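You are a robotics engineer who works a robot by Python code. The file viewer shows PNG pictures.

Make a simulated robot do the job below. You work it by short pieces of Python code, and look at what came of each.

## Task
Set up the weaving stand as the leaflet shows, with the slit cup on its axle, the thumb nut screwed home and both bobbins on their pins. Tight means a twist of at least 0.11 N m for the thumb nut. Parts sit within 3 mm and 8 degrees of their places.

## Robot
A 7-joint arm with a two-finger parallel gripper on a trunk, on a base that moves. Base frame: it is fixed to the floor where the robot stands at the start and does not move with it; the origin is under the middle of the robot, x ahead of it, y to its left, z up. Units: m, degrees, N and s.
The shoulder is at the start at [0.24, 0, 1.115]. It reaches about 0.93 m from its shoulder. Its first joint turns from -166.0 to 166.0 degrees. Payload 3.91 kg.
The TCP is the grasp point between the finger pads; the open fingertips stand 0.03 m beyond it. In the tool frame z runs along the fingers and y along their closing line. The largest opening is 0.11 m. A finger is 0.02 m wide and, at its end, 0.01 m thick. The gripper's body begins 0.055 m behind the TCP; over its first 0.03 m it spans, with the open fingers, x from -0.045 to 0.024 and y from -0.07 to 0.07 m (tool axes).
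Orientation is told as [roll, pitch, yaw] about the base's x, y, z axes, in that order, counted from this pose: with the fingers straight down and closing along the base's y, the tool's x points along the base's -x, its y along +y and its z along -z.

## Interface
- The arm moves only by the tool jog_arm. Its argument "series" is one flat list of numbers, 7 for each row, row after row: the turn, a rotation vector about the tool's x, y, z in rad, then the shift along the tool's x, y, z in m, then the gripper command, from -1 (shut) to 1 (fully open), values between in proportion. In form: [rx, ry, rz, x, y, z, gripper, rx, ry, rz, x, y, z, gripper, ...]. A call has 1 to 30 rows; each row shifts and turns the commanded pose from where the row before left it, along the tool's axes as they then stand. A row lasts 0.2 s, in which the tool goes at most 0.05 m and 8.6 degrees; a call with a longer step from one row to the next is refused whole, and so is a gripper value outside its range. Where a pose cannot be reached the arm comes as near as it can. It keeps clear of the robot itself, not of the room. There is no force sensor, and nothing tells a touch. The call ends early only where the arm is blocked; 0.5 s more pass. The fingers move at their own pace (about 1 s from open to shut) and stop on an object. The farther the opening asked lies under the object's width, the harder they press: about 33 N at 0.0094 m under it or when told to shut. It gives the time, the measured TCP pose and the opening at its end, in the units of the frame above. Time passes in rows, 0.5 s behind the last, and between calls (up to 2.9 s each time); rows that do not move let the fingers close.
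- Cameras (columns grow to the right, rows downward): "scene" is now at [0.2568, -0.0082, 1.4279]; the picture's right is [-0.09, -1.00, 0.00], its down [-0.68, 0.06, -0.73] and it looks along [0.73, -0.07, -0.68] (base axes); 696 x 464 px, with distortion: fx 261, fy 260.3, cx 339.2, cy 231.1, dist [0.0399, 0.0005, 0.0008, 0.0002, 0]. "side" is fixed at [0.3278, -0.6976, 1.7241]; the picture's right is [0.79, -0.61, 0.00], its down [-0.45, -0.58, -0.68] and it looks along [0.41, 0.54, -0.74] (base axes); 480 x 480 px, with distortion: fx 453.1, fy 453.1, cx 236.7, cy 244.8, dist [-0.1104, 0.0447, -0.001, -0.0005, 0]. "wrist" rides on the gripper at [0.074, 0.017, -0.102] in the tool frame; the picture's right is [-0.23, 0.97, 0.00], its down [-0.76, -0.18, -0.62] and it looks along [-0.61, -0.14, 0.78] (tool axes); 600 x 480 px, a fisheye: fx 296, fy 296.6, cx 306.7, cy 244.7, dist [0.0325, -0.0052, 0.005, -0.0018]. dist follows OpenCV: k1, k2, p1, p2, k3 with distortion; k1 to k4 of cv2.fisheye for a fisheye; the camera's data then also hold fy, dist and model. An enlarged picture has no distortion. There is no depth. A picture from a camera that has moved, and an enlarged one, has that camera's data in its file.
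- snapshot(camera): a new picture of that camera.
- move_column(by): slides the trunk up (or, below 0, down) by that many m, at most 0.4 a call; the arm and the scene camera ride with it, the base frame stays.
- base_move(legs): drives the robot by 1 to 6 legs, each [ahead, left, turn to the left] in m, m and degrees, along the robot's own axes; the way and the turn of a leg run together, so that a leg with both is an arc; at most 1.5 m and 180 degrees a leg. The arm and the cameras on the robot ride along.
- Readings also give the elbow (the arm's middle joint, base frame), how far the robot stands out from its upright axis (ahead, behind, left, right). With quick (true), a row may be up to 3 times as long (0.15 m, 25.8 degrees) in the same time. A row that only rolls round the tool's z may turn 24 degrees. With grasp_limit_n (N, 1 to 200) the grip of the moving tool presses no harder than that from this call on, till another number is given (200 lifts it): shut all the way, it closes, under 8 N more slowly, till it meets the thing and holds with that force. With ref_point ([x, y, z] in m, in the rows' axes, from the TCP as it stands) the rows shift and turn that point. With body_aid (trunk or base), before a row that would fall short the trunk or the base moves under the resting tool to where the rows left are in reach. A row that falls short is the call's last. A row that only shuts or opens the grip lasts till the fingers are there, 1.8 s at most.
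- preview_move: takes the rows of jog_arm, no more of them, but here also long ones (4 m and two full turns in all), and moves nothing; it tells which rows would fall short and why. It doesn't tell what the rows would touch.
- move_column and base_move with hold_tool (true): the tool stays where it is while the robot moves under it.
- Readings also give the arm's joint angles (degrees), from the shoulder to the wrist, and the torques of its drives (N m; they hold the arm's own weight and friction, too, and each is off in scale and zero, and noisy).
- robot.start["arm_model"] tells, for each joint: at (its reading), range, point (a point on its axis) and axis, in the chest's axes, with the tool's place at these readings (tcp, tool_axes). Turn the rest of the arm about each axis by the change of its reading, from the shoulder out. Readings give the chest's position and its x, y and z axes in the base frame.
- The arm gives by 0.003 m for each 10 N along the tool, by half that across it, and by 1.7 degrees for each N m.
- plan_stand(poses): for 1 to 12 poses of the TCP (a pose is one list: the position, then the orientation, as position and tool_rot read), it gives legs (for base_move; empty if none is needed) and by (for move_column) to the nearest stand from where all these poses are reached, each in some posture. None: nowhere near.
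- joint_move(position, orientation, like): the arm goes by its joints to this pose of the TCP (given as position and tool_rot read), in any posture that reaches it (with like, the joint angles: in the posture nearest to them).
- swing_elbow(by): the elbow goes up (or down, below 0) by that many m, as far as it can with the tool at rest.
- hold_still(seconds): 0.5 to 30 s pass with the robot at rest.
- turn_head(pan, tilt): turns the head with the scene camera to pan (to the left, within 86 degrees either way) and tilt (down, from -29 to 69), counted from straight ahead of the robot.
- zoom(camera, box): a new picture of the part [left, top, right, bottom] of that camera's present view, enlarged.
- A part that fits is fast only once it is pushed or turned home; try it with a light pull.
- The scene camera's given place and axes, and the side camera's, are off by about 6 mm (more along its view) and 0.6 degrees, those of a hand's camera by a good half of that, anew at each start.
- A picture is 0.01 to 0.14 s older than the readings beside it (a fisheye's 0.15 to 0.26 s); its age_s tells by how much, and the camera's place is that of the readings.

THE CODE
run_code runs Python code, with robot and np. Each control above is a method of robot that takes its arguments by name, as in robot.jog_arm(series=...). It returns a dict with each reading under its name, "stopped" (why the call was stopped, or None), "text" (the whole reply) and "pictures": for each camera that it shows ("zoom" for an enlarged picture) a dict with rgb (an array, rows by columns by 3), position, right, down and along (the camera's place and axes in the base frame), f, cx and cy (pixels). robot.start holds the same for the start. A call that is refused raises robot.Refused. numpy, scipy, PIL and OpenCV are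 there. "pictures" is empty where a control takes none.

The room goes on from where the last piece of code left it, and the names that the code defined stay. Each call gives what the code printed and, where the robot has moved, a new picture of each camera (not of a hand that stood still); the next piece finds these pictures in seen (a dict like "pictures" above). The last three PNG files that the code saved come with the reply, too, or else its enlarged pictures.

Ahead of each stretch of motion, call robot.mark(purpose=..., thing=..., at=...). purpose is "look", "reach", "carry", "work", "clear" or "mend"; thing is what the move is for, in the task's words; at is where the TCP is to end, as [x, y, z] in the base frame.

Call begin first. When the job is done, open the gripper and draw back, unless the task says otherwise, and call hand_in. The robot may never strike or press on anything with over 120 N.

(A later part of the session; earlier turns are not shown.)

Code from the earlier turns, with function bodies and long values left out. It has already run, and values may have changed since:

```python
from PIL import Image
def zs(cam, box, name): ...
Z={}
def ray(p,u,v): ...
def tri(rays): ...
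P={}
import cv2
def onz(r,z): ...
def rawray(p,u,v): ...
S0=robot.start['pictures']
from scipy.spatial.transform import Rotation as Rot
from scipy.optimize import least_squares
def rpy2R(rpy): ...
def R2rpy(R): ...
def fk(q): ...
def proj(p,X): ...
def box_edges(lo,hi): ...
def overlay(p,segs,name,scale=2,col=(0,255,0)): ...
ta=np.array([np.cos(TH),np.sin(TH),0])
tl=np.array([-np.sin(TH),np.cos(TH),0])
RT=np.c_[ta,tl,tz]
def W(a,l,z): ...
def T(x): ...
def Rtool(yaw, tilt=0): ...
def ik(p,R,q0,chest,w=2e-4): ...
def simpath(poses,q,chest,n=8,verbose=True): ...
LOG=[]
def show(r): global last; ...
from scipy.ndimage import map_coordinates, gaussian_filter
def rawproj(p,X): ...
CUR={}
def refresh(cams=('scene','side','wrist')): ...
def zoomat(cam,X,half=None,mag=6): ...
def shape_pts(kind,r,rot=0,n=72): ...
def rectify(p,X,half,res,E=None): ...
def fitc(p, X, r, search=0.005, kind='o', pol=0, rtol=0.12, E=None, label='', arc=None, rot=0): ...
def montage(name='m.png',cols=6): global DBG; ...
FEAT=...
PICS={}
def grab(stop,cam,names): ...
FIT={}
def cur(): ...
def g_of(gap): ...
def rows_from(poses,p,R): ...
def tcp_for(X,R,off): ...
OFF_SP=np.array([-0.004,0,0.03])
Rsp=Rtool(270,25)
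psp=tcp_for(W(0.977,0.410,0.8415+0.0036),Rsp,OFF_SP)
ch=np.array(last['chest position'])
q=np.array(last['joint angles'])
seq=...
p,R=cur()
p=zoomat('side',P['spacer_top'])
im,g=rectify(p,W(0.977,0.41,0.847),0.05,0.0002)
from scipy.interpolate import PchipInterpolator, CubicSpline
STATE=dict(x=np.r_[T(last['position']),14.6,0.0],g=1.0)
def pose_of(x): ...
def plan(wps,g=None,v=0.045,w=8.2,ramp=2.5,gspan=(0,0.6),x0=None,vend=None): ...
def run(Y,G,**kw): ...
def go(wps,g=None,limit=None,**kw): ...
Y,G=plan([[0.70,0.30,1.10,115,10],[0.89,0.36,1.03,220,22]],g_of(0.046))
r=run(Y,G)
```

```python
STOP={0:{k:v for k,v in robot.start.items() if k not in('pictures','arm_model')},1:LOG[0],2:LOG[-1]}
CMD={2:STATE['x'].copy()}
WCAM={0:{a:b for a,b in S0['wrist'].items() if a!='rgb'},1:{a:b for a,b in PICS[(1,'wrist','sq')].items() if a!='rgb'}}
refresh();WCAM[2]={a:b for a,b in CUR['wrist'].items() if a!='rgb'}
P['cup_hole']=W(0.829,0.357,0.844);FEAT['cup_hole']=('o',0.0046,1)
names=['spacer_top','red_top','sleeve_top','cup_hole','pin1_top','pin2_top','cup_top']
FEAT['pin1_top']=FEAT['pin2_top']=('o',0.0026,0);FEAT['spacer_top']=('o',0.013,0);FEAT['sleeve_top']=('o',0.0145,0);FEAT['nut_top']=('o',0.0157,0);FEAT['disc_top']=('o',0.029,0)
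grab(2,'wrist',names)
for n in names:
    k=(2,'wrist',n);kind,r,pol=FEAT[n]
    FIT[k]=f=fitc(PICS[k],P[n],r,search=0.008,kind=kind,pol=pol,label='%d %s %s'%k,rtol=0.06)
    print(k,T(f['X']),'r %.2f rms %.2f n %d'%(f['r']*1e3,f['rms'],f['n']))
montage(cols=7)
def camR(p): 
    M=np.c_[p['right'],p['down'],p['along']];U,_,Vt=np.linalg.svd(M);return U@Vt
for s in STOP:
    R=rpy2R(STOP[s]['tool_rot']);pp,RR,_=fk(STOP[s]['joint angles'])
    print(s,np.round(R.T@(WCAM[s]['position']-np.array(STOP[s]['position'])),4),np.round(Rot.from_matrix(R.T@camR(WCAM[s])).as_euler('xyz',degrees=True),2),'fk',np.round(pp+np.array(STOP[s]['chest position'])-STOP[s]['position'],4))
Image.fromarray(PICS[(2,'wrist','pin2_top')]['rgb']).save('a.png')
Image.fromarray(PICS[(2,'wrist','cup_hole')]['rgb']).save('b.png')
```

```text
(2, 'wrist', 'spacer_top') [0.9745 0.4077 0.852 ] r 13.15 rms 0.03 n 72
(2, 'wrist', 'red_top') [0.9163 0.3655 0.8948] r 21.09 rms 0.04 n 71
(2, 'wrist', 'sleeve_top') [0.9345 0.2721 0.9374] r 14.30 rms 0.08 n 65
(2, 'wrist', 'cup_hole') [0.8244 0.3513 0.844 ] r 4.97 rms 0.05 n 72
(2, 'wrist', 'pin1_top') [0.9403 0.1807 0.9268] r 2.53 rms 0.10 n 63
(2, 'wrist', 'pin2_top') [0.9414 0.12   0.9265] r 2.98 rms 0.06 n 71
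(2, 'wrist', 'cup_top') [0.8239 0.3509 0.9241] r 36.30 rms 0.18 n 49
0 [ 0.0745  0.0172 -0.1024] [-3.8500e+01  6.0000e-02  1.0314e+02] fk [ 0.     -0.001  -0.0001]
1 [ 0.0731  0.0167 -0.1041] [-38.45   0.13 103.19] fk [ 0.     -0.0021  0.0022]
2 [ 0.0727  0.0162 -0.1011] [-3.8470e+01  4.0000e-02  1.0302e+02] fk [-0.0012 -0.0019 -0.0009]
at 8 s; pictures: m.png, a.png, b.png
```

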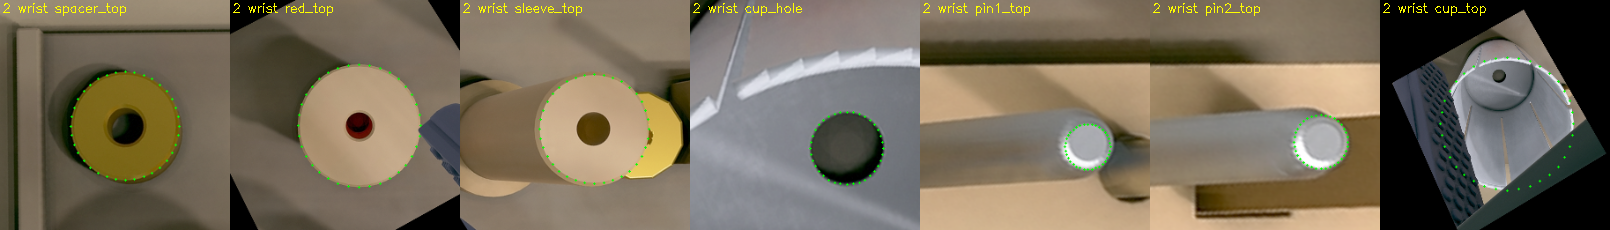

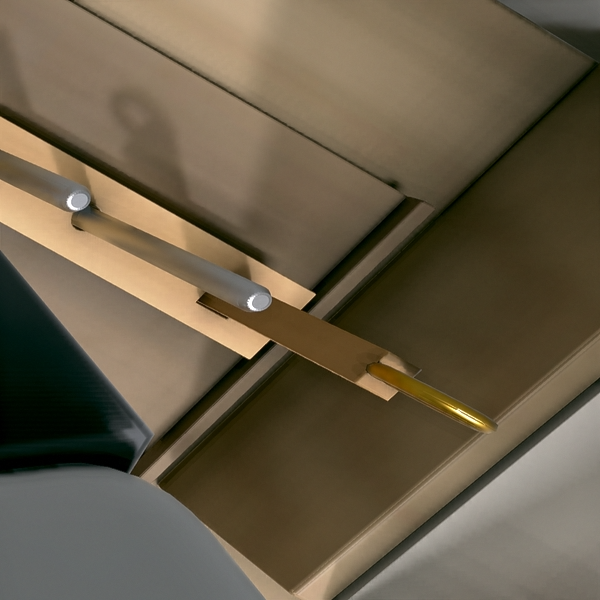

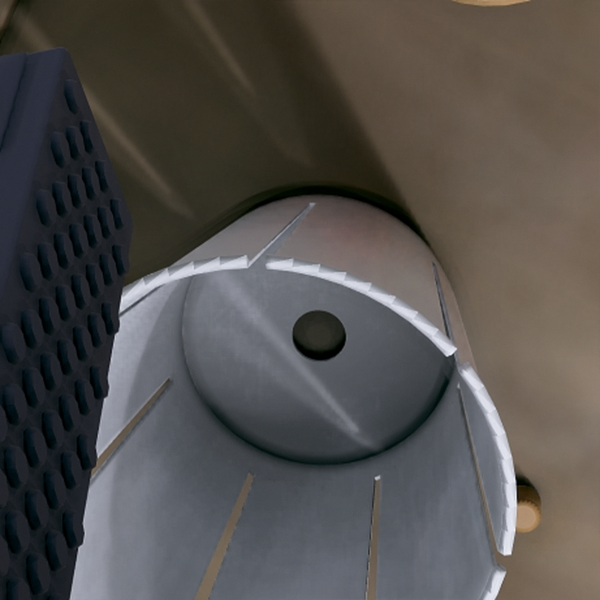

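```python
from scipy.sparse import lil_matrix
OBS={}
def addobs(k,sig=None,name=None):
    p=PICS[k];f=FIT[k];u=f['uv']
    base={'hole_far':0.05,'hole_near':0.05,'sq':0.05,'axle_top':0.08,'cup_hole':0.08,'cup_top':0.35,'nut_top':0.25,'sleeve_top':0.25,'pin1_top':0.4,'pin2_top':0.4}.get(k[2],0.12)
    s=np.hypot((base if sig is None else sig)*1e-3/f['dist'],0.15/p['f'])
    OBS[k]=dict(stop=k[0],cam=k[1],name=name or k[2],xy=np.array([(u[0]-p['cx'])/p['f'],(u[1]-p['cy'])/p['f']]),sig=s)
for k in FIT:
    if k not in[(2,'wrist','cup_top')]: addobs(k)
SCAM={0:{a:b for a,b in S0['scene'].items() if a!='rgb'},1:{a:b for a,b in PICS[(1,'scene','sq')].items() if a!='rgb'}}
SIDE={a:b for a,b in S0['side'].items() if a!='rgb'}
M0p=np.array([0.0738,0.0169,-0.1022]);M0R=Rot.from_euler('xyz',[-38.47,0.07,103.12],degrees=True).as_matrix()
ex=lambda v:Rot.from_rotvec(v).as_matrix()
lg=lambda R:Rot.from_matrix(R).as_rotvec()
EXTRA=[]
BA={}
def solve(verbose=True):
    stops=sorted(STOP);sst=sorted(SCAM);names=sorted({o['name'] for o in OBS.values()})
    idx={};n=0
    for key,m in [('mt',6),('mg',6),('side',6),('scene',6),('cmd',6)]+[(('s',s),6) for s in stops]+[(('h',s),6) for s in sst]+[(('p',a),3) for a in names]:
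        idx[key]=slice(n,n+m);n+=m
    rd={s:(np.array(STOP[s]['position'],float),rpy2R(STOP[s]['tool_rot'])) for s in stops}
    wc={s:(np.array(WCAM[s]['position']),camR(WCAM[s])) for s in WCAM};sc={s:(np.array(SCAM[s]['position']),camR(SCAM[s])) for s in sst}
    sd=(np.array(SIDE['position']),camR(SIDE));cm={s:pose_of(CMD[s]) for s in CMD}
    d=np.radians
    def unpack(x):
        x=x*1e-3;o={}
        o['mt']=(M0p+x[idx['mt']][:3],M0R@ex(x[idx['mt']][3:]));o['mg']=(M0p+x[idx['mg']][:3],M0R@ex(x[idx['mg']][3:]))
        o['side']=(sd[0]+sd[1]@x[idx['side']][:3],sd[1]@ex(x[idx['side']][3:]))
        for s in stops:
            v=x[idx[('s',s)]];p,R=rd[s][0]+v[:3],ex(v[3:])@rd[s][1];o[('tcp',s)]=(p,R);o[('wrist',s)]=(p+R@o['mt'][0],R@o['mt'][1])
        for s in sst:
            v=x[idx['scene']]+x[idx[('h',s)]];o[('scene',s)]=(sc[s][0]+sc[s][1]@v[:3],sc[s][1]@ex(v[3:]))
        o['P']={a:P[a]+x[idx[('p',a)]] for a in names};o['cmd']=x[idx['cmd']]
        return o
    def res(x,full=False):
        o=unpack(x);x=x*1e-3;r=[]
        r+=[(x[idx['mt']]-x[idx['mg']])/np.r_[[0.003]*3,[d(0.3)]*3],x[idx['mg']]/np.r_[[0.0004]*3,[d(0.2)]*3]]
        r+=[x[idx[c]]/np.r_[0.005,0.005,0.009,[d(0.5)]*3] for c in('side','scene')]+[x[idx['cmd']]/np.r_[[0.003]*3,[d(0.3)]*3]]
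        for s in sst: r.append(x[idx[('h',s)]]/np.r_[[0.0005]*3,[d(0.04)]*3])
        for s in stops:
            r.append(x[idx[('s',s)]]/np.r_[[0.0008]*3,[d(0.07)]*3]);p,R=o[('tcp',s)]
            if s in wc: r.append(np.r_[(p+R@o['mg'][0]-wc[s][0])/0.0006,lg(R@o['mg'][1]@wc[s][1].T)/d(0.04)])
            if s in cm: r.append(np.r_[(p-cm[s][0]-o['cmd'][:3])/0.001,(lg(R@cm[s][1].T)-o['cmd'][3:])/d(0.25)])
        for a in names: r.append(x[idx[('p',a)]]/0.02)
        e={}
        for k,b in OBS.items():
            p,R=o['side'] if b['cam']=='side' else o[(b['cam'],b['stop'])]
            X=o['P'][b['name']]
            if 'tool' in b: X=o[('tcp',b['stop'])][0]+o[('tcp',b['stop'])][1]@X
            c=R.T@(X-p);v=(c[:2]/c[2]-b['xy']);e[k]=v*c[2]*1e3;v=v/b['sig']
            r.append(v/(1+(v@v)/16)**0.25)
        for fn in EXTRA: r.append(np.atleast_1d(fn(o)))
        return (o,e) if full else np.concatenate(r)
    s=least_squares(res,np.zeros(n),method='lm',diff_step=None,xtol=1e-6,ftol=1e-6)
    o,e=res(s.x,True);BA.clear();BA.update(o);cov=np.linalg.inv(s.jac.T@s.jac);sg=np.sqrt(np.diag(cov))
    BA['sig']={k:sg[v] for k,v in idx.items()}
    if verbose:
        print('cost',round(s.cost,1),'dof',len(s.fun)-n)
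        for c in('mt','side','scene','cmd'): print(c,np.round(s.x[idx[c]],1),'+-',np.round(sg[idx[c]],1))
        for a in names: print(a,T(o['P'][a]),np.round(sg[idx[('p',a)]],1))
        print('worst',[(k,np.round(v,2)) for k,v in sorted(e.items(),key=lambda t:-np.linalg.norm(t[1]))[:6]])
    return e
EXTRA=[lambda o:np.array([o['P']['hole_far'][2]-o['P']['hole_near'][2],o['P']['sq'][2]-o['P']['hole_near'][2],o['P']['red_top'][2]-o['P']['black_top'][2]])/0.00008]
e=solve()
def fixcam(p,stop=None,pose=None):
    c=p['cam'];pp,R=pose if pose is not None else (BA['side'] if c=='side' else BA[(c,stop)])
    return dict(p,position=pp,right=R[:,0],down=R[:,1],along=R[:,2])
def toolcam(p): return fixcam(p,pose=BA['mt'])
def fingerpics(gap):
    pm,Rm=cur();return [zoomat('wrist',pm+Rm@np.array([0,s*gap/2,0.022]),mag=6) for s in(-1,1)]
FP={2:fingerpics(0.0457)}
for i,s in enumerate((-1,1)):
    y0=s*0.0457/2;overlay(toolcam(FP[2][i]),box_edges([-0.01,y0,-0.03],[0.01,y0+s*0.01,0.03]),'ab'[i]+'.png',scale=1)
```

```text
cost 21.7 dof 111
mt [ 0.6  1.1  0.2 -6.   1.5 -2.6] +- [1.2 1.1 2.3 1.5 2.4 2.5]
side [ 6.  -0.2 12.   1.6 -5.2  4.1] +- [2.7 2.5 4.3 1.8 2.1 2.6]
scene [-4.3 -3.6  6.5 -4.3  9.3 -1.4] +- [1.6 1.7 2.7 1.4 2.3 2.3]
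cmd [ 0.2 -0.3  1.6 -0.5  0.7  3.7] +- [1.1 1.1 1.  3.4 3.4 3.4]
axle_top [0.6723 0.0217 0.9962] [1.  1.  2.4]
black_top [0.8516 0.2375 0.8982] [0.8 0.6 2.6]
cup_hole [0.8251 0.3497 0.8457] [ 6.4  0.8 19. ]
cup_top [0.8267 0.3506 0.9291] [1.  0.6 2.6]
disc_top [0.8488 0.1417 0.8581] [0.9 0.8 2.6]
hole_far [ 0.7024 -0.1204  0.8635] [1.3 1.5 2.6]
hole_near [ 0.6348 -0.1189  0.8635] [1.4 1.5 2.6]
nut_top [0.9354 0.2215 0.8613] [1.1 0.8 2.7]
pin1_top [0.9411 0.1821 0.9303] [ 2.5 12.6 15.5]
pin2_top [0.9424 0.1224 0.9305] [ 3.  14.5 13.6]
red_top [0.9169 0.3642 0.8982] [1.1 0.7 2.6]
sleeve_top [0.9351 0.2723 0.9401] [1.1 0.8 2.5]
spacer_top [0.9741 0.4059 0.8557] [1.4 0.9 2.8]
sq [ 0.67   -0.0529  0.8635] [1.2 1.3 2.6]
worst [((0, 'scene', 'sleeve_top'), array([ 0.05, -0.64])), ((2, 'wrist', 'sleeve_top'), array([-0.34,  0.09])), ((0, 'side', 'sleeve_top'), array([0.2 , 0.12])), ((1, 'scene', 'sleeve_top'), array([0.13, 0.19])), ((1, 'scene', 'red_top'), array([-0.11, -0.05])), ((0, 'side', 'red_top'), array([0.08, 0.09]))]
at 8 s; pictures: a.png, b.png
```

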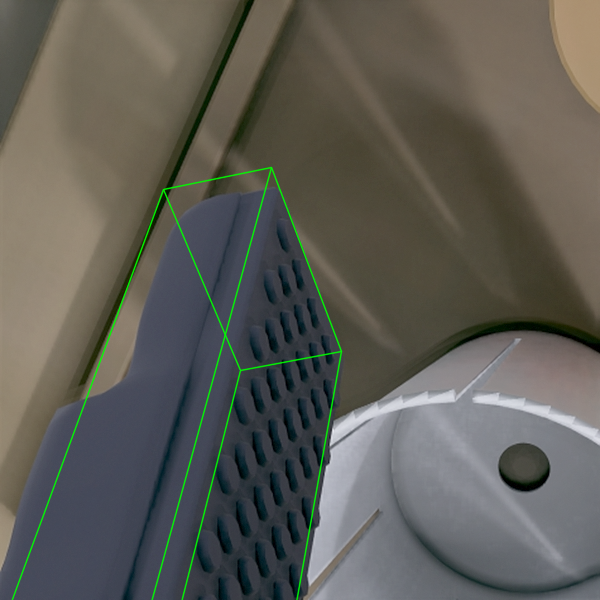

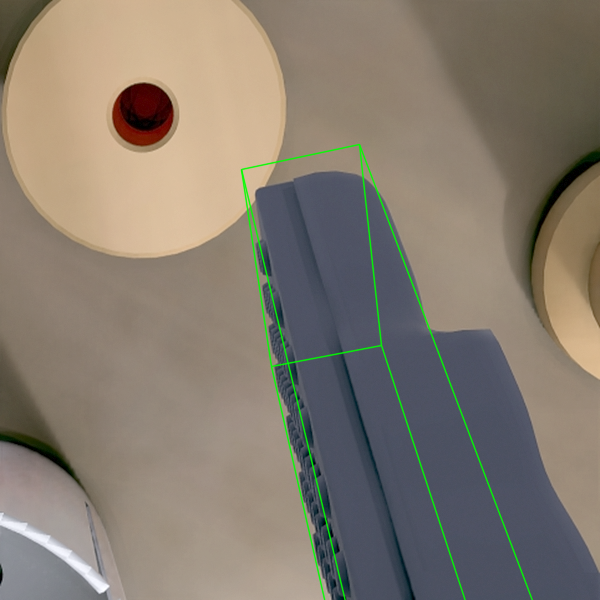

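```python
def face(p,y,res=0.00005,xr=(-0.016,0.016),zr=(-0.005,0.036)):
    xs=np.arange(xr[0],xr[1],res);zs_=np.arange(zr[1],zr[0],-res);A,B=np.meshgrid(xs,zs_)
    Q=np.c_[A.ravel(),np.full(A.size,y),B.ravel()]
    u=(rawproj(p,Q) if 'dist' in p else proj(p,Q)).astype(np.float32).reshape(A.shape+(2,))
    im=cv2.remap(p['rgb'],u[...,0],u[...,1],cv2.INTER_CUBIC)
    im=np.clip(255*(im/140.)**0.8,0,255).astype(np.uint8)
    for x in(-0.01,0,0.01): im[::4,int(round((x-xr[0])/res))]=(0,255,0)
    for z in(0.03,0.02,0.01,0): im[int(round((zr[1]-z)/res)),::4]=(0,255,0)
    return im
print(Z['g5']['f'])
a=face(toolcam(dict(Z['g5'],cam='wrist')),-0.055);b=face(toolcam(FP[2][0]),-0.0457/2);c=face(toolcam(dict(S0['wrist'],cam='wrist')),0.055)
Image.fromarray(np.hstack([a,b,c])).save('a.png')
```

```text
371.2
at 8 s; pictures: a.png
```

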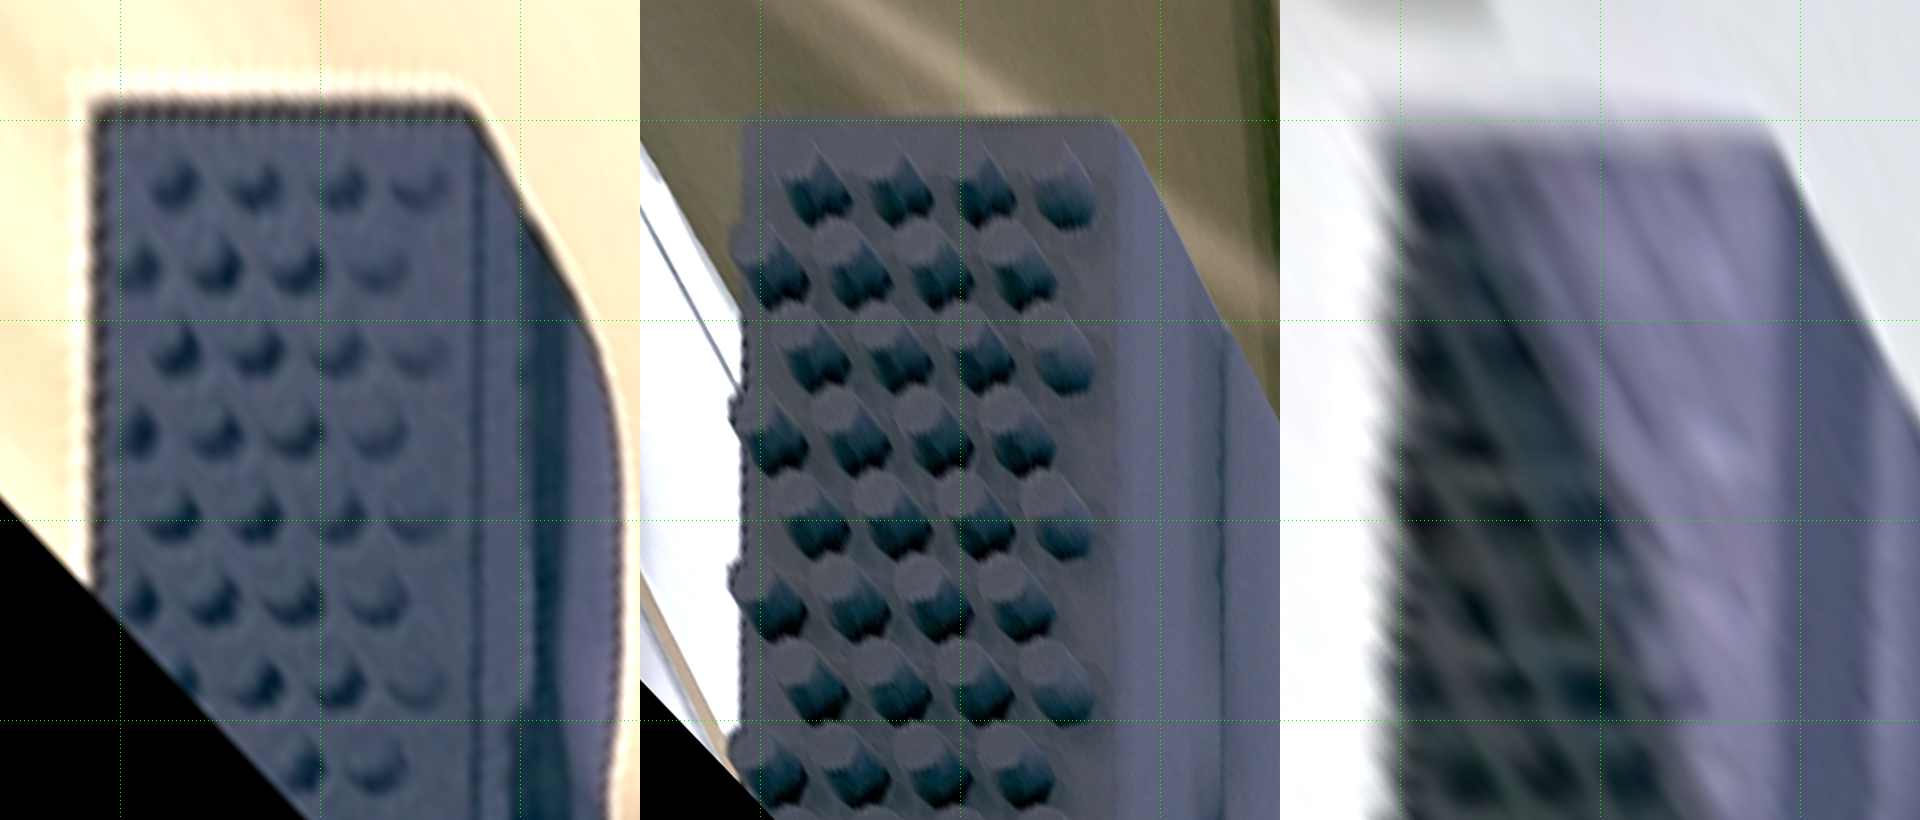

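```python
import inspect
def crop(p,u,v,h=14,sc=12,gam=0.55):
    M=np.array([[sc,0,sc*(h-u)],[0,sc,sc*(h-v)]],float)
    im=cv2.warpAffine(p['rgb'],M,(2*h*sc,2*h*sc),flags=cv2.INTER_CUBIC);im=(255*(im/255.)**gam).astype(np.uint8)
    cv2.drawMarker(im,(h*sc,h*sc),(0,255,0),cv2.MARKER_CROSS,14,1);return im
pts=[(FP[2][0],277,187.5),(FP[2][1],256.5,189),(Z['g5'],344.5,527.5),(Z['g5'],364,560),(FP[2][0],341,360),(S0['wrist'],411,166.5),(S0['wrist'],203.5,209)]
ims=[crop(*a) for a in pts];ims.append(ims[0]*0)
Image.fromarray(np.vstack([np.hstack(ims[:4]),np.hstack(ims[4:])])).save('a.png')
```

```text
at 8 s; pictures: a.png
```

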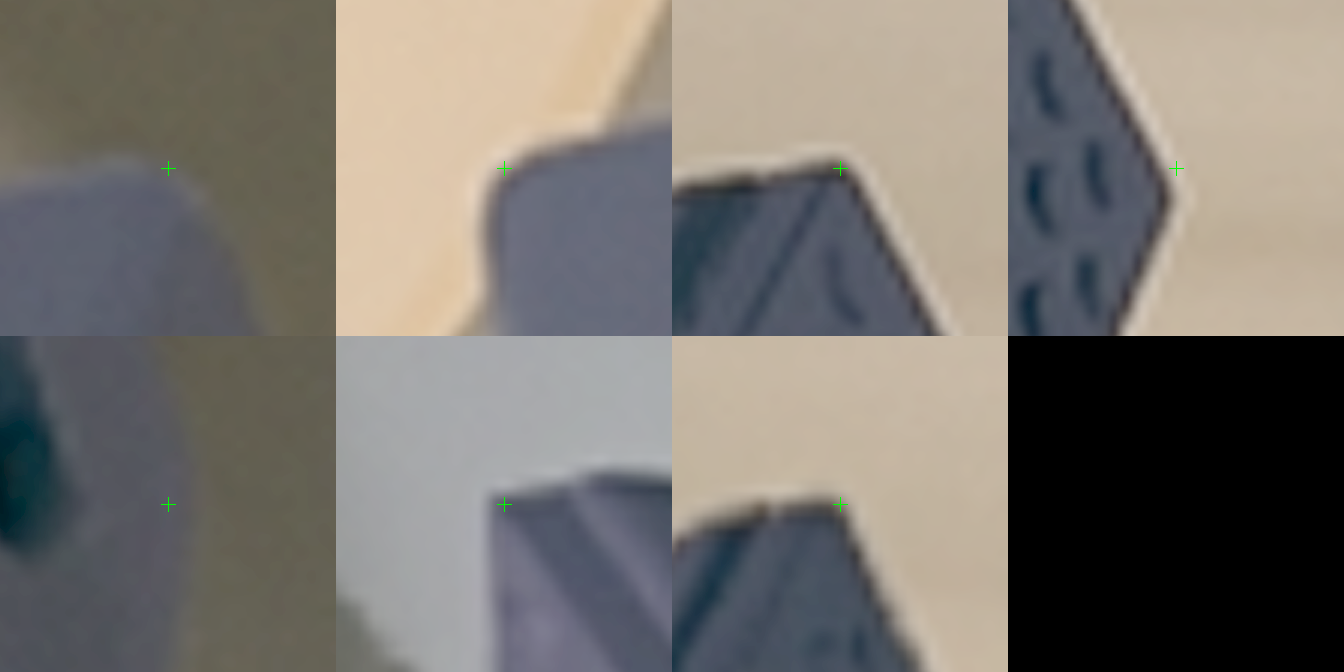

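```python
def nxy(p,u,v):
    o,d=rawray(p,u,v);c=np.array([d@p['right'],d@p['down'],d@p['along']]);return c[:2]/c[2]
PADOBS=[(nxy(FP[2][0],276,185.7),1,-1,0.0458),(nxy(FP[2][1],255,188.5),1,1,0.0458),(nxy(FP[2][0],344,357),-1,-1,0.0458),
(nxy(Z['g5'],345,526.5),1,-1,0.11),(nxy(Z['g5'],363.8,562.7),-1,-1,0.11),(nxy(S0['wrist'],409.7,165.7),1,1,0.11),(nxy(S0['wrist'],203.6,208.3),1,-1,0.11)]
P['pad']=np.array([0.0095,0.0006,0.0297])
OBS['padhack']=dict(stop=0,cam='side',name='pad',xy=np.zeros(2),sig=1e9)
def padres(o):
    w,dl,zt=o['P']['pad'];p,R=o['mt'];r=[(w-0.0095)/0.0005,(dl-0.0006)/0.0004,(zt-0.0297)/0.0005]
    for xy,sx,sy,gap in PADOBS:
        c=R.T@(np.array([sx*w,sy*(gap/2+dl),zt])-p);r+=list((c[:2]/c[2]-xy)*c[2]/0.00015)
    return np.array(r)
EXTRA.append(padres)
e=solve();print(np.round(padres(BA),1),BA['P']['pad'])
```

```text
cost 28.0 dof 130
mt [ 3.3  0.8 -2.1 -6.7  2.6 -1.9] +- [0.3 0.3 0.7 1.4 1.6 1.2]
side [ 5.3  1.4  5.5  2.8 -4.2  3.9] +- [2.2 1.9 2.6 1.7 1.7 1.6]
scene [-2.7 -3.6  2.2 -3.4  8.4 -0.8] +- [1.1 1.  1.3 1.3 1.4 1.5]
cmd [ 0.  -0.5  1.5 -0.5  0.7  3.7] +- [1.1 1.  1.  3.4 3.4 3.4]
axle_top [0.6715 0.0202 0.9973] [0.6 0.7 0.9]
black_top [0.8519 0.2373 0.8989] [0.5 0.4 1.1]
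cup_hole [0.825  0.35   0.8457] [ 6.3  0.7 19. ]
cup_top [0.827  0.3509 0.93  ] [0.7 0.5 1.1]
disc_top [0.8491 0.141  0.8586] [0.6 0.6 1.1]
hole_far [ 0.7019 -0.1224  0.8638] [0.7 1.  1.1]
hole_near [ 0.6339 -0.121   0.8638] [0.7 1.  1.1]
nut_top [0.9362 0.2212 0.8619] [0.7 0.5 1.2]
pad [0.0091 0.0031 0.0297] [0.1 0.1 0.5]
pin1_top [0.9422 0.1809 0.9314] [ 2.3 12.6 15.4]
pin2_top [0.9434 0.1211 0.932 ] [ 2.8 14.5 13.5]
red_top [0.9177 0.3648 0.899 ] [0.6 0.4 1.1]
sleeve_top [0.936  0.2722 0.9412] [0.6 0.5 1. ]
spacer_top [0.9753 0.4067 0.8562] [0.7 0.5 1.3]
sq [ 0.6694 -0.0547  0.8639] [0.6 0.9 1.1]
worst [('padhack', array([-672.8 ,  886.17])), ((0, 'scene', 'sleeve_top'), array([ 0.08, -0.69])), ((2, 'wrist', 'sleeve_top'), array([-0.52,  0.15])), ((0, 'side', 'sleeve_top'), array([0.27, 0.11])), ((1, 'scene', 'sleeve_top'), array([0.17, 0.16])), ((1, 'scene', 'red_top'), array([-0.12, -0.03]))]
[ 0.2  0.4 -0.   1.1 -0.1 -0.6 -1.  -0.5  0.8 -0.3  0.4  0.4 -1.1  0.4
  0.9 -0.9 -0.1] [0.0096203  0.00074046 0.02968993]
at 8 s; pictures: none, as the robot has not moved
```

```python
def commit():
    for a,v in BA['P'].items():
        if a!='pad' and BA['sig'][('p',a)].max()<4: P[a]=v.copy()
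commit()
def zscan(p,X,r,z0,z1,half=55):
    # edge strength of the near arc of a level circle about the axis through X
    v=np.array(p['position'])-X;a0=np.arctan2(v[1],v[0]);t=a0+np.radians(np.linspace(-half,half,41))
    im=gaussian_filter(p['rgb'].astype(float),(0.7,0.7,0));zz=np.arange(z0,z1,0.00005);V=[]
    for z in zz:
        u=proj(p,np.c_[X[0]+r*np.cos(t),X[1]+r*np.sin(t),np.full(len(t),z)])
        V.append([map_coordinates(im[...,k],[u[:,1],u[:,0]],order=1).mean() for k in range(3)])
    V=np.array(V);d=np.linalg.norm(np.gradient(V,axis=0),axis=1)
    pk=[i for i in range(1,len(d)-1) if d[i]>d[i-1] and d[i]>=d[i+1]];pk=sorted(pk,key=lambda i:-d[i])[:4]
    return [(round(float(zz[i]),4),round(float(d[i]),1)) for i in pk]
def circsegs(X,r,n=48,E=None):
    E=RT if E is None else E
    t=np.linspace(0,2*np.pi,n+1);Q=np.array(X)+r*np.outer(np.cos(t),E[:,0])+r*np.outer(np.sin(t),E[:,1]);return list(zip(Q[:-1],Q[1:]))
for k in FIT:
    if k[2] in('spacer_top','disc_top','black_top','red_top','nut_top','sleeve_top','cup_top','hole_far','sq','axle_top'):
        p=fixcam(PICS[k],k[0]);d=np.linalg.norm(P[k[2]]-p['position']);print(k,'r %.2f'%(FIT[k]['r']*d/FIT[k]['dist']*1e3),end='; ')
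print()
for n,r in(('spacer_top',0.013),('disc_top',0.029),('black_top',0.021),('nut_top',0.0157),('sleeve_top',0.021),('cup_top',0.0255)):
    for k in PICS:
        if k[2]==n and k[1]!='wrist': print(k,round(P[n][2],4),zscan(fixcam(PICS[k],k[0]),P[n],r,0.840,0.854))
a=fixcam(PICS[(0,'side','spacer_top')]);b=fixcam(PICS[(2,'wrist','spacer_top')],2)
Image.fromarray(a['rgb']).save('a.png');Image.fromarray(b['rgb']).save('b.png')
```

```text
(1, 'scene', 'hole_far') r 4.36; (1, 'scene', 'sq') r 6.46; (1, 'scene', 'axle_top') r 2.98; (1, 'scene', 'red_top') r 21.08; (1, 'scene', 'black_top') r 20.98; (1, 'scene', 'sleeve_top') r 14.06; (1, 'scene', 'nut_top') r 15.61; (1, 'scene', 'disc_top') r 28.97; (0, 'side', 'hole_far') r 4.41; (0, 'side', 'sq') r 6.46; (0, 'side', 'axle_top') r 2.98; (0, 'side', 'red_top') r 20.97; (0, 'side', 'black_top') r 20.94; (0, 'side', 'sleeve_top') r 13.99; (0, 'side', 'nut_top') r 15.60; (0, 'side', 'disc_top') r 28.90; (0, 'side', 'spacer_top') r 12.98; (1, 'wrist', 'hole_far') r 4.28; (1, 'wrist', 'sq') r 6.36; (1, 'wrist', 'axle_top') r 2.95; (1, 'wrist', 'disc_top') r 28.76; (1, 'scene', 'cup_top') r 36.19; (0, 'side', 'cup_top') r 36.08; (0, 'scene', 'red_top') r 21.10; (0, 'scene', 'black_top') r 21.02; (0, 'scene', 'sleeve_top') r 14.92; (0, 'scene', 'nut_top') r 15.55; (0, 'scene', 'disc_top') r 29.00; (0, 'scene', 'cup_top') r 36.22; (0, 'scene', 'hole_far') r 4.33; (0, 'scene', 'sq') r 6.39; (0, 'scene', 'axle_top') r 2.98; (2, 'wrist', 'spacer_top') r 13.08; (2, 'wrist', 'red_top') r 21.01; (2, 'wrist', 'sleeve_top') r 14.27; (2, 'wrist', 'cup_top') r 35.89; 
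(0, 'side', 'spacer_top') 0.8562 [(0.8476, 1.9), (0.8451, 0.5), (0.8458, 0.4), (0.8417, 0.3)]
(1, 'scene', 'disc_top') 0.8586 [(0.8479, 0.6), (0.8478, 0.6), (0.8474, 0.5), (0.8484, 0.4)]
(0, 'side', 'disc_top') 0.8586 [(0.847, 0.7), (0.8457, 0.5), (0.8458, 0.5), (0.8486, 0.5)]
(0, 'scene', 'disc_top') 0.8586 [(0.8402, 0.6), (0.8405, 0.5), (0.8471, 0.5), (0.8473, 0.5)]
(1, 'scene', 'black_top') 0.8989 [(0.8509, 3.7), (0.8529, 2.2), (0.8477, 0.7), (0.848, 0.7)]
(0, 'side', 'black_top') 0.8989 [(0.8509, 3.6), (0.8527, 2.6), (0.8474, 0.7), (0.8458, 0.4)]
(0, 'scene', 'black_top') 0.8989 [(0.8507, 3.8), (0.8527, 2.6), (0.8475, 0.8), (0.8477, 0.8)]
(1, 'scene', 'nut_top') 0.8619 [(0.8486, 2.2), (0.8488, 2.1), (0.8481, 1.9), (0.8513, 1.6)]
(0, 'side', 'nut_top') 0.8619 [(0.8491, 0.7), (0.8511, 0.5), (0.853, 0.2), (0.8532, 0.2)]
(0, 'scene', 'nut_top') 0.8619 [(0.8484, 2.3), (0.8483, 2.3), (0.8481, 2.3), (0.848, 2.2)]
(1, 'scene', 'sleeve_top') 0.9412 [(0.8472, 1.3), (0.8473, 1.3), (0.8469, 1.1), (0.8478, 1.1)]
(0, 'side', 'sleeve_top') 0.9412 [(0.8494, 1.7), (0.8476, 1.2), (0.8479, 1.1), (0.8461, 0.6)]
(0, 'scene', 'sleeve_top') 0.9412 [(0.8421, 0.8), (0.8472, 0.8), (0.847, 0.7), (0.8417, 0.7)]
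(1, 'scene', 'cup_top') 0.93 [(0.8476, 1.6), (0.8518, 0.3), (0.851, 0.3), (0.8538, 0.3)]
(0, 'side', 'cup_top') 0.93 [(0.8477, 1.7), (0.8539, 0.3), (0.8499, 0.3), (0.8536, 0.3)]
(0, 'scene', 'cup_top') 0.93 [(0.8477, 1.3), (0.8478, 1.3), (0.8539, 0.3), (0.8502, 0.3)]
at 8 s; pictures: a.png, b.png
```

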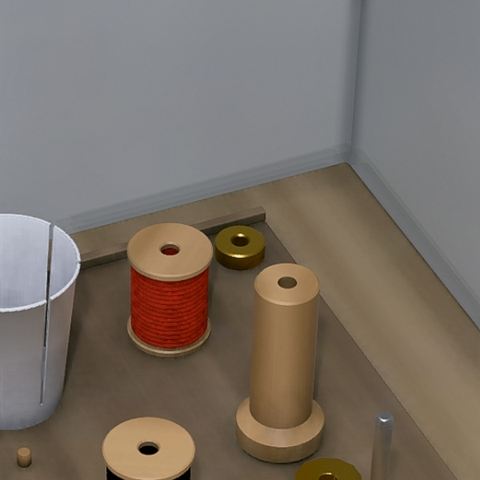

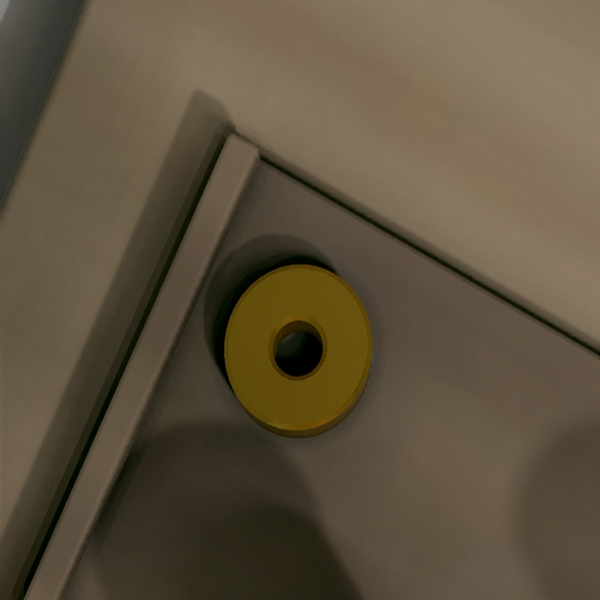

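```python
def planeimg(p,O,U,V,ur,vr,res,grid=0.01,gam=0.6):
    us=np.arange(ur[0],ur[1],res);vs=np.arange(vr[0],vr[1],res);A,B=np.meshgrid(us,vs)
    Q=np.array(O)+A.reshape(-1,1)*np.array(U)+B.reshape(-1,1)*np.array(V)
    u=(rawproj(p,Q) if 'dist' in p else proj(p,Q)).astype(np.float32).reshape(A.shape+(2,))
    im=cv2.remap(p['rgb'],u[...,0],u[...,1],cv2.INTER_CUBIC);im=(255*(im/255.)**gam).astype(np.uint8)
    if grid:
        for x in np.arange(np.ceil(ur[0]/grid)*grid,ur[1]-res,grid): im[::4,int(round((x-ur[0])/res))]=(0,255,0) if abs(x)>1e-9 else (255,0,0)
        for y in np.arange(np.ceil(vr[0]/grid)*grid,vr[1]-res,grid): im[int(round((y-vr[0])/res)),::4]=(0,255,0) if abs(y)>1e-9 else (255,0,0)
    return im
pz=robot.zoom(camera='wrist',box=[170,150,450,330])['pictures']['zoom'];pz['cam']='wrist'
Image.fromarray(planeimg(toolcam(pz),[0.01,0,0],[0,1,0],[0,0,1],(-0.06,0.06),(-0.06,0.04),0.00015)).save('a.png')
for nm,ua,ub in [('rim top inner',(266,213),(260,151)),('rim top outer',(261,207),(232,134)),('rim floor',(265,221),(260,158))]:
    x,e=tri([ray(a,*ua),ray(b,*ub)]);print(nm,T(x),np.round(e,4))
ims=[planeimg(q,P['spacer_top']*[1,1,0]+[0,0,z],-tl,-ta,(-0.04,0.02),(-0.035,0.035),0.00015) for z in(0.853,) for q in(a,b)]
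Image.fromarray(np.hstack(ims)).save('b.png')
```

```text
rim top inner [1.     0.4278 0.8517] [0.0003 0.0003]
rim top outer [0.9999 0.4334 0.8518] [0.0001 0.0001]
rim floor [1.0002 0.4285 0.846 ] [0.0001 0.0001]
at 8 s; pictures: a.png, b.png
```

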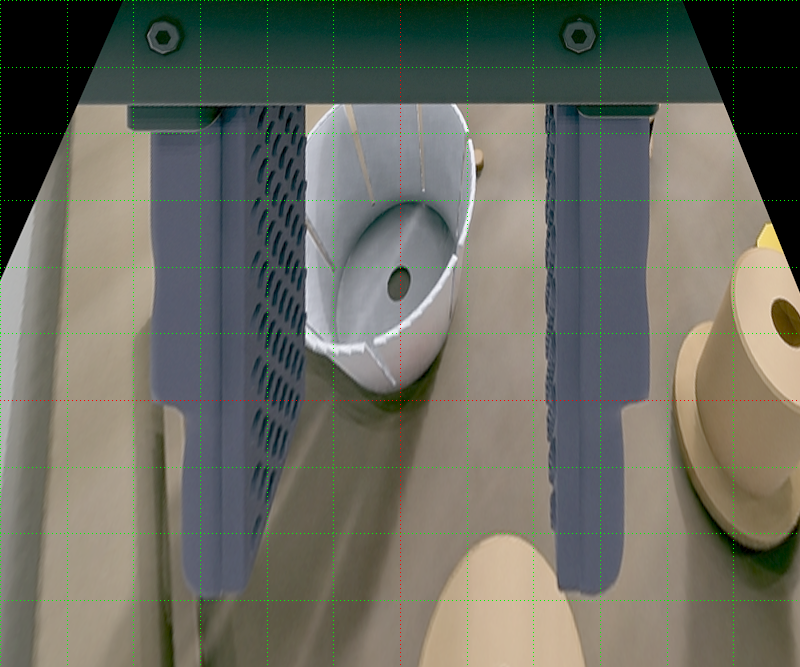

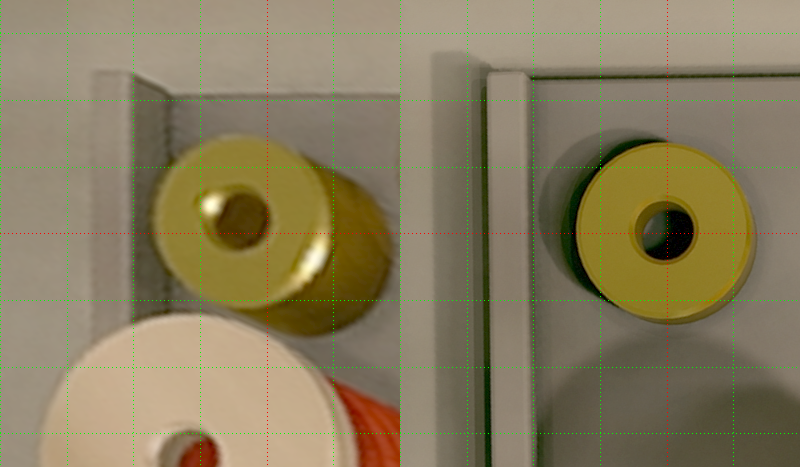

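```python
def boxpts(lo,hi,st=0.002):
    g=[np.linspace(l,h,max(2,int(np.ceil((h-l)/st))+1)) for l,h in zip(lo,hi)]
    A=np.stack(np.meshgrid(*g,indexing='ij'),-1);m=np.zeros(A.shape[:3],bool);m[[0,-1]]=True;m[:,[0,-1]]=True;m[:,:,[0,-1]]=True
    return A[m]
def cylpts(r,z0,z1,st=0.004):
    t=np.arange(0,2*np.pi,st/r);return np.array([[r*np.cos(a),r*np.sin(a),z] for a in t for z in np.linspace(z0,z1,int(abs(z1-z0)/st)+2)])
HB={'body':np.vstack([boxpts([-0.024,-0.058,-0.11],[0.024,0.058,-0.055],0.003),boxpts([-0.045,-0.03,-0.11],[-0.024,0.03,-0.06],0.003)]),
    'wrist':np.vstack([cylpts(0.04,-0.14,-0.11),cylpts(0.055,-0.17,-0.14),cylpts(0.075,-0.25,-0.17,0.008)]),
    'cam':np.vstack([BA['mt'][0]+boxpts([-0.018,-0.018,-0.028],[0.018,0.018,0.002],0.003)@BA['mt'][1].T,boxpts([0.03,-0.005,-0.135],[0.08,0.025,-0.115],0.004)])}
def handpts(gap):
    f=np.vstack([boxpts([-0.01,0,0],[0.01,0.0105,0.03],0.0015),boxpts([-0.01,0,-0.04],[0.01,0.015,0]),boxpts([-0.012,0,-0.055],[0.012,0.018,-0.04])])+[0,gap/2,0]
    return dict(HB,fingers=np.vstack([f,f*[1,-1,1]]))
TRAY=0.8467
def sd_cyl(Q,c,r,z0,z1,r0=None):
    rr=r if r0 is None else r0+(r-r0)*np.clip((Q[:,2]-z0)/(z1-z0),0,1)
    d=np.c_[np.hypot(Q[:,0]-c[0],Q[:,1]-c[1])-rr,np.abs(Q[:,2]-(z0+z1)/2)-(z1-z0)/2]
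    return np.linalg.norm(np.maximum(d,0),axis=1)+np.minimum(d.max(1),0)
def sd_box(Q,lo,hi):
    d=np.maximum(np.array(lo)-Q,Q-np.array(hi));return np.linalg.norm(np.maximum(d,0),axis=1)+np.minimum(d.max(1),0)
def sd_leaf(Q):
    A=np.array([0.885,0.888]);B=np.array([1.017,1.168]);q=Q[:,[0,2]];t=np.clip((q-A)@(B-A)/((B-A)@(B-A)),0,1)
    return np.hypot(np.linalg.norm(q-A-t[:,None]*(B-A),axis=1),np.maximum(0,Q[:,1]-(-0.005)))
Tp=lambda n:RT.T@P[n]
OB={'red':lambda Q:sd_cyl(Q,Tp('red_top'),0.021,TRAY,0.8995),'black':lambda Q:sd_cyl(Q,Tp('black_top'),0.021,TRAY,0.8995),
'sleeve':lambda Q:np.minimum(sd_cyl(Q,Tp('sleeve_top'),0.015,TRAY,0.942),sd_cyl(Q,Tp('sleeve_top'),0.021,TRAY,0.861)),
'cup':lambda Q:sd_cyl(Q,Tp('cup_top'),0.0365,TRAY,0.9305,0.0255),'nut':lambda Q:sd_cyl(Q,Tp('nut_top'),0.016,TRAY,0.863),'disc':lambda Q:sd_cyl(Q,Tp('disc_top'),0.029,TRAY,0.859),
'rim':lambda Q:sd_box(Q,[0.76,0.4275,0.84],[1.0,0.434,0.8527]),'holder':lambda Q:sd_box(Q,[0.926,0.04,0.84],[0.96,0.204,0.867]),
'pin1':lambda Q:sd_cyl(Q,[0.942,0.182],0.004,TRAY,0.932),'pin2':lambda Q:sd_cyl(Q,[0.943,0.122],0.004,TRAY,0.932),'guide':lambda Q:sd_box(Q,[0.937,0.048,0.85],[0.95,0.075,0.944]),
'wall':lambda Q:np.minimum(0.488-Q[:,1],1.078-Q[:,0]),'leaflet':lambda Q:np.minimum(sd_leaf(Q),sd_box(Q,[0.866,-0.45,0.84],[1.07,-0.003,0.893])),
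'axle':lambda Q:sd_cyl(Q,Tp('axle_top'),0.004,0.86,0.9975),'board':lambda Q:sd_box(Q,[0.606,-0.156,0.84],[0.735,0.078,0.864]),'tray':lambda Q:Q[:,2]-TRAY,
'studs':lambda Q:np.min([sd_cyl(Q,c,0.004,0.84,0.856) for c in([0.815,0.302],[0.816,0.141],[0.817,0.062],[0.814,0.38])],axis=0)}
def clear(x,gap,skip=(),top=4,extra=None):
    p,R=pose_of(x);out=[];H=handpts(gap)
    if extra is not None: H['held']=extra
    for hn,Q in H.items():
        Q=(p+Q@R.T)@RT
        out+=[(round(float(f(Q).min())*1e3,1),hn,n) for n,f in OB.items() if n not in skip]
    return sorted(out)[:top]
def clearpath(Y,G,skip=(),top=4,extra=None,gap=None):
    best={}
    for y,g in zip(Y,G):
        for d,hn,n in clear(y,(g+1)*0.055 if gap is None else gap,skip,8,extra): best[(hn,n)]=min(best.get((hn,n),999),d)
    return sorted([(d,)+k for k,d in best.items()])[:top]
def xfor(X,yaw,tilt,off):
    return np.r_[RT.T@(np.array(X)-Rtool(yaw,tilt)@np.array(off)),yaw,tilt]
Xs=P['spacer_top']*[1,1,0]+[0,0,TRAY+0.0036]
for yaw in(240,245,250,255,260):
    for gap in(0.034,0.038): print(yaw,gap,clear(xfor(Xs,yaw,25,OFF_SP),gap,top=5))
```

```text
240 0.034 [(1.1, 'fingers', 'tray'), (1.2, 'fingers', 'rim'), (13.1, 'fingers', 'red'), (15.0, 'body', 'red'), (30.2, 'body', 'sleeve')]
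240 0.038 [(0.8, 'fingers', 'rim'), (1.1, 'fingers', 'tray'), (13.1, 'fingers', 'red'), (15.0, 'body', 'red'), (30.2, 'body', 'sleeve')]
245 0.034 [(1.1, 'fingers', 'tray'), (2.1, 'fingers', 'rim'), (10.7, 'fingers', 'red'), (15.0, 'body', 'red'), (32.3, 'body', 'sleeve')]
245 0.038 [(1.1, 'fingers', 'tray'), (1.7, 'fingers', 'rim'), (10.7, 'fingers', 'red'), (15.0, 'body', 'red'), (32.3, 'body', 'sleeve')]
250 0.034 [(1.1, 'fingers', 'tray'), (3.0, 'fingers', 'rim'), (8.7, 'fingers', 'red'), (15.0, 'body', 'red'), (33.4, 'body', 'sleeve')]
250 0.038 [(1.1, 'fingers', 'tray'), (2.6, 'fingers', 'rim'), (8.3, 'fingers', 'red'), (15.0, 'body', 'red'), (33.4, 'body', 'sleeve')]
255 0.034 [(1.1, 'fingers', 'tray'), (3.8, 'fingers', 'rim'), (7.2, 'fingers', 'red'), (15.5, 'body', 'red'), (33.7, 'body', 'sleeve')]
255 0.038 [(1.1, 'fingers', 'tray'), (3.6, 'fingers', 'rim'), (6.4, 'fingers', 'red'), (15.5, 'body', 'red'), (33.7, 'body', 'sleeve')]
260 0.034 [(1.1, 'fingers', 'tray'), (5.0, 'fingers', 'rim'), (6.5, 'fingers', 'red'), (18.0, 'body', 'red'), (33.0, 'body', 'sleeve')]
260 0.038 [(1.1, 'fingers', 'tray'), (4.7, 'fingers', 'rim'), (5.3, 'fingers', 'red'), (18.0, 'body', 'red'), (33.0, 'body', 'sleeve')]
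at 8 s; pictures: none, as the robot has not moved
```

```python
def cmdx(x):
    c=BA['cmd'];return np.array(x,float)-np.r_[RT.T@c[:3],np.degrees(c[5]),0]
def newstop():
    s=max(STOP)+1;STOP[s]=LOG[-1];CMD[s]=STATE['x'].copy();refresh();WCAM[s]={a:b for a,b in CUR['wrist'].items() if a!='rgb'};return s
def guess(s):
    p,R=pose_of(CMD[s]);p=p+BA['cmd'][:3];p=(p+2*np.array(STOP[s]['position']))/3;R=rpy2R(STOP[s]['tool_rot'])
    return p+R@BA['mt'][0],R@BA['mt'][1]
def look(s,names,search=0.003,add=True,cam='wrist'):
    for n in names:
        k=(s,cam,n);p=zoomat(cam,P[n],mag=MAG.get(n,6))
        if p is None: print('out of view',n);continue
        PICS[k]=p;kind,r,pol=FEAT[n]
        q=fixcam(p,pose=(BA[('wrist',s)] if ('wrist',s) in BA else guess(s))) if cam=='wrist' else fixcam(p,1)
        FIT[k]=f=fitc(q,P[n],r,search=search,kind=kind,pol=pol,label='%d %s %s'%k,rtol=0.05,rot=np.radians(-1.1))
        print(k,'d mm',np.round(RT.T@(f['X']-P[n])*1e3,2)[:2],'r %.2f rms %.2f n %d'%(f['r']*1e3,f['rms'],f['n']))
        if add: addobs(k)
MAG={}
xs=xfor(Xs,253,25,OFF_SP);print(xs)
Y,G=plan([cmdx(xs+[-0.008,-0.004,0.085,-2,0]),cmdx(xs+[0,0,0.02,0,0])],g_of(0.036),vend=(0.04,0.018));print(len(Y),clearpath(Y,G))
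robot.mark(purpose='reach',thing='brass spacer ring',at=list(W(*xs[:3])))
r=run(Y,G);s=newstop();look(s,['spacer_top']);montage()
Image.fromarray(PICS[(s,'wrist','spacer_top')]['rgb']).save('a.png')
```

```text
[  0.9726981    0.39803798   0.87917971 253.          25.        ]
10 [(15.3, 'fingers', 'red'), (19.6, 'fingers', 'tray'), (19.7, 'fingers', 'rim'), (33.6, 'body', 'red')]
stopped None | t 10.2 | pos [1.0419, 0.1404, 0.8994] T [0.9729 0.3985 0.8994] rot [0.3, 25.0, -121.5] gap 0.036
  q [-37.2, 98.2, 111.6, 56.1, 96.0, 71.1, -80.5] tau [-0.9, 32.78, -5.36, -2.68, 0.39, -0.05, 0.06] elbow [0.5926 0.2852 1.1521] chest [0.2401, -0.0656, 1.1155]
  rows 10 meas-cmd mm [ 0.3 -0.   1.7] deg [-0.08 -0.26  0.19]
(3, 'wrist', 'spacer_top') d mm [-0.99 -1.58] r 13.11 rms 0.03 n 72
at 10 s; pictures: scene, wrist, side, m.png, a.png
```

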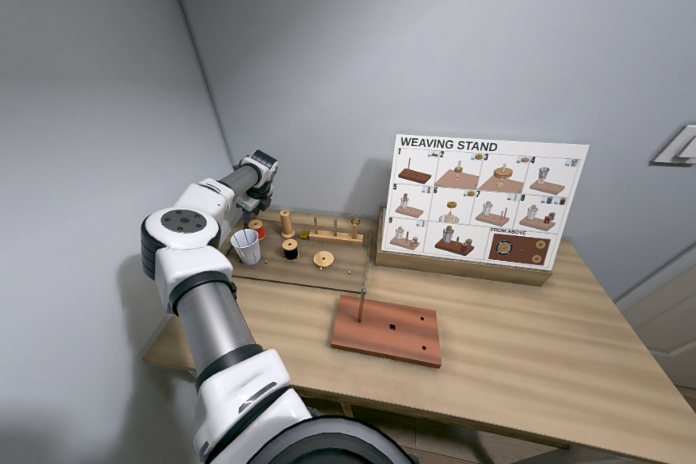

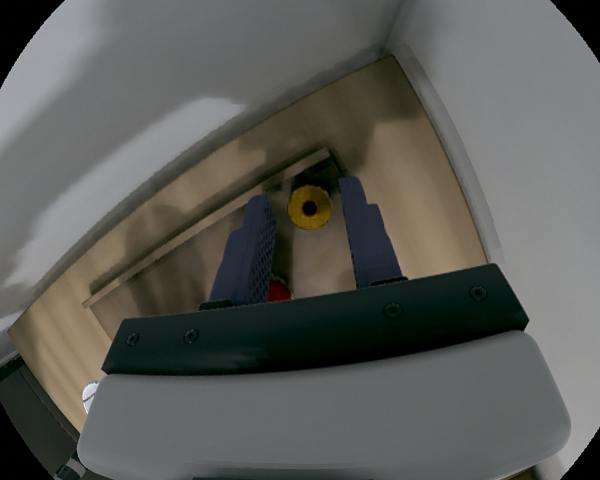

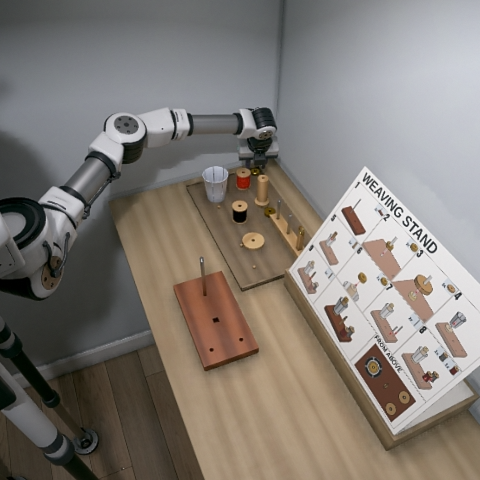

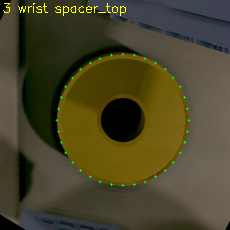

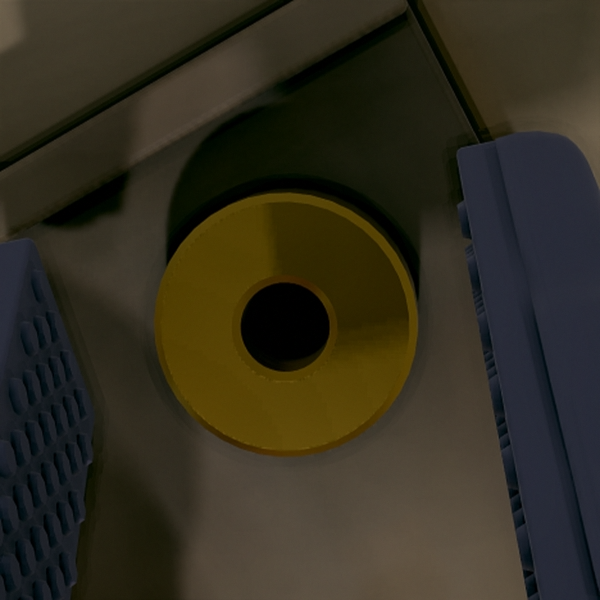

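```python
e=solve();commit()
def target_rel(s,X,off,dyaw=0):
    # command that puts tool point 'off' on world point X, from the adjusted pose at stop s (same orientation)
    p,R=BA[('tcp',s)];d=np.array(X)-(p+R@np.array(off));return CMD[s]+np.r_[RT.T@d,dyaw,0]
TRAY=P['spacer_top'][2]-0.0094;print('tray',TRAY)
Xs=P['spacer_top']*[1,1,0]+[0,0,TRAY+0.0039]
xt=target_rel(3,Xs,OFF_SP);print(np.round(xt-CMD[3],4))
```

```text
cost 30.3 dof 144
mt [ 3.4  0.9 -2.  -8.   2.4 -1.5] +- [0.3 0.3 0.6 1.3 1.5 1.2]
side [ 4.3  1.8  7.1  3.7 -3.7  4.1] +- [2.1 1.9 2.4 1.6 1.6 1.6]
scene [-2.9 -3.3  2.6 -2.5  8.5 -0.3] +- [1.1 1.  1.3 1.3 1.4 1.4]
cmd [ 0.1 -0.2  1.5 -1.4 -0.8  3.6] +- [0.8 0.8 0.8 2.7 2.7 2.7]
axle_top [0.6713 0.0205 0.9978] [0.6 0.6 0.8]
black_top [0.8515 0.2371 0.9   ] [0.4 0.4 0.9]
cup_hole [0.8246 0.3496 0.8459] [ 6.3  0.7 19. ]
cup_top [0.8266 0.3506 0.931 ] [0.7 0.5 1. ]
disc_top [0.8487 0.1411 0.8597] [0.5 0.5 0.9]
hole_far [ 0.7016 -0.1218  0.8646] [0.7 0.9 1. ]
hole_near [ 0.6338 -0.1203  0.8646] [0.7 0.9 1. ]
nut_top [0.9357 0.2211 0.863 ] [0.6 0.5 1. ]
pad [0.0091 0.0031 0.0297] [0.1 0.1 0.5]
pin1_top [0.9417 0.1806 0.9316] [ 2.3 12.6 15.4]
pin2_top [0.9428 0.1208 0.9323] [ 2.8 14.5 13.5]
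red_top [0.9173 0.3644 0.9   ] [0.4 0.4 0.9]
sleeve_top [0.9355 0.272  0.942 ] [0.5 0.4 0.9]
spacer_top [0.9746 0.406  0.8578] [0.4 0.4 1.1]
sq [ 0.6692 -0.0542  0.8647] [0.6 0.8 1. ]
worst [('padhack', array([-672.45,  887.23])), ((0, 'scene', 'sleeve_top'), array([ 0.02, -0.63])), ((2, 'wrist', 'sleeve_top'), array([-0.43,  0.17])), ((0, 'side', 'sleeve_top'), array([0.34, 0.12])), ((1, 'scene', 'sleeve_top'), array([0.12, 0.19])), ((0, 'side', 'red_top'), array([0.12, 0.1 ]))]
tray 0.8483618259307498
[-0.001  -0.0017 -0.0181  0.      0.    ]
at 10 s; pictures: none, as the robot has not moved
```

```python
def withgrip(Y,G,g,hold=1):
    return np.vstack([Y]+[Y[-1:]]*(hold+1)),np.r_[G,[G[-1]]*hold,g]
Y,G=plan([xt],v=0.008);Y,G=withgrip(Y,G,-1.0)
r=run(Y,G,grasp_limit_n=20);s=newstop();look(s,['spacer_top'],add=False);montage()
Image.fromarray(PICS[(s,'wrist','spacer_top')]['rgb']).save('a.png')
```

```text
stopped None | t 12.5 | pos [1.0417, 0.1386, 0.8816] T [0.9731 0.3967 0.8816] rot [0.2, 24.9, -121.6] gap 0.0244
  q [-36.9, 96.9, 112.3, 55.9, 96.7, 70.2, -81.2] tau [-0.7, 31.96, -5.66, -2.16, 0.37, -0.08, 0.13] elbow [0.5957 0.2831 1.1454] chest [0.2401, -0.0656, 1.1155]
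  rows 7 meas-cmd mm [ 1.6 -0.1  2. ] deg [-0.15 -0.14  0.13]
(4, 'wrist', 'spacer_top') d mm [ 0.79 -0.29] r 12.98 rms 0.03 n 62
at 13 s; pictures: scene, wrist, side, m.png, a.png
```

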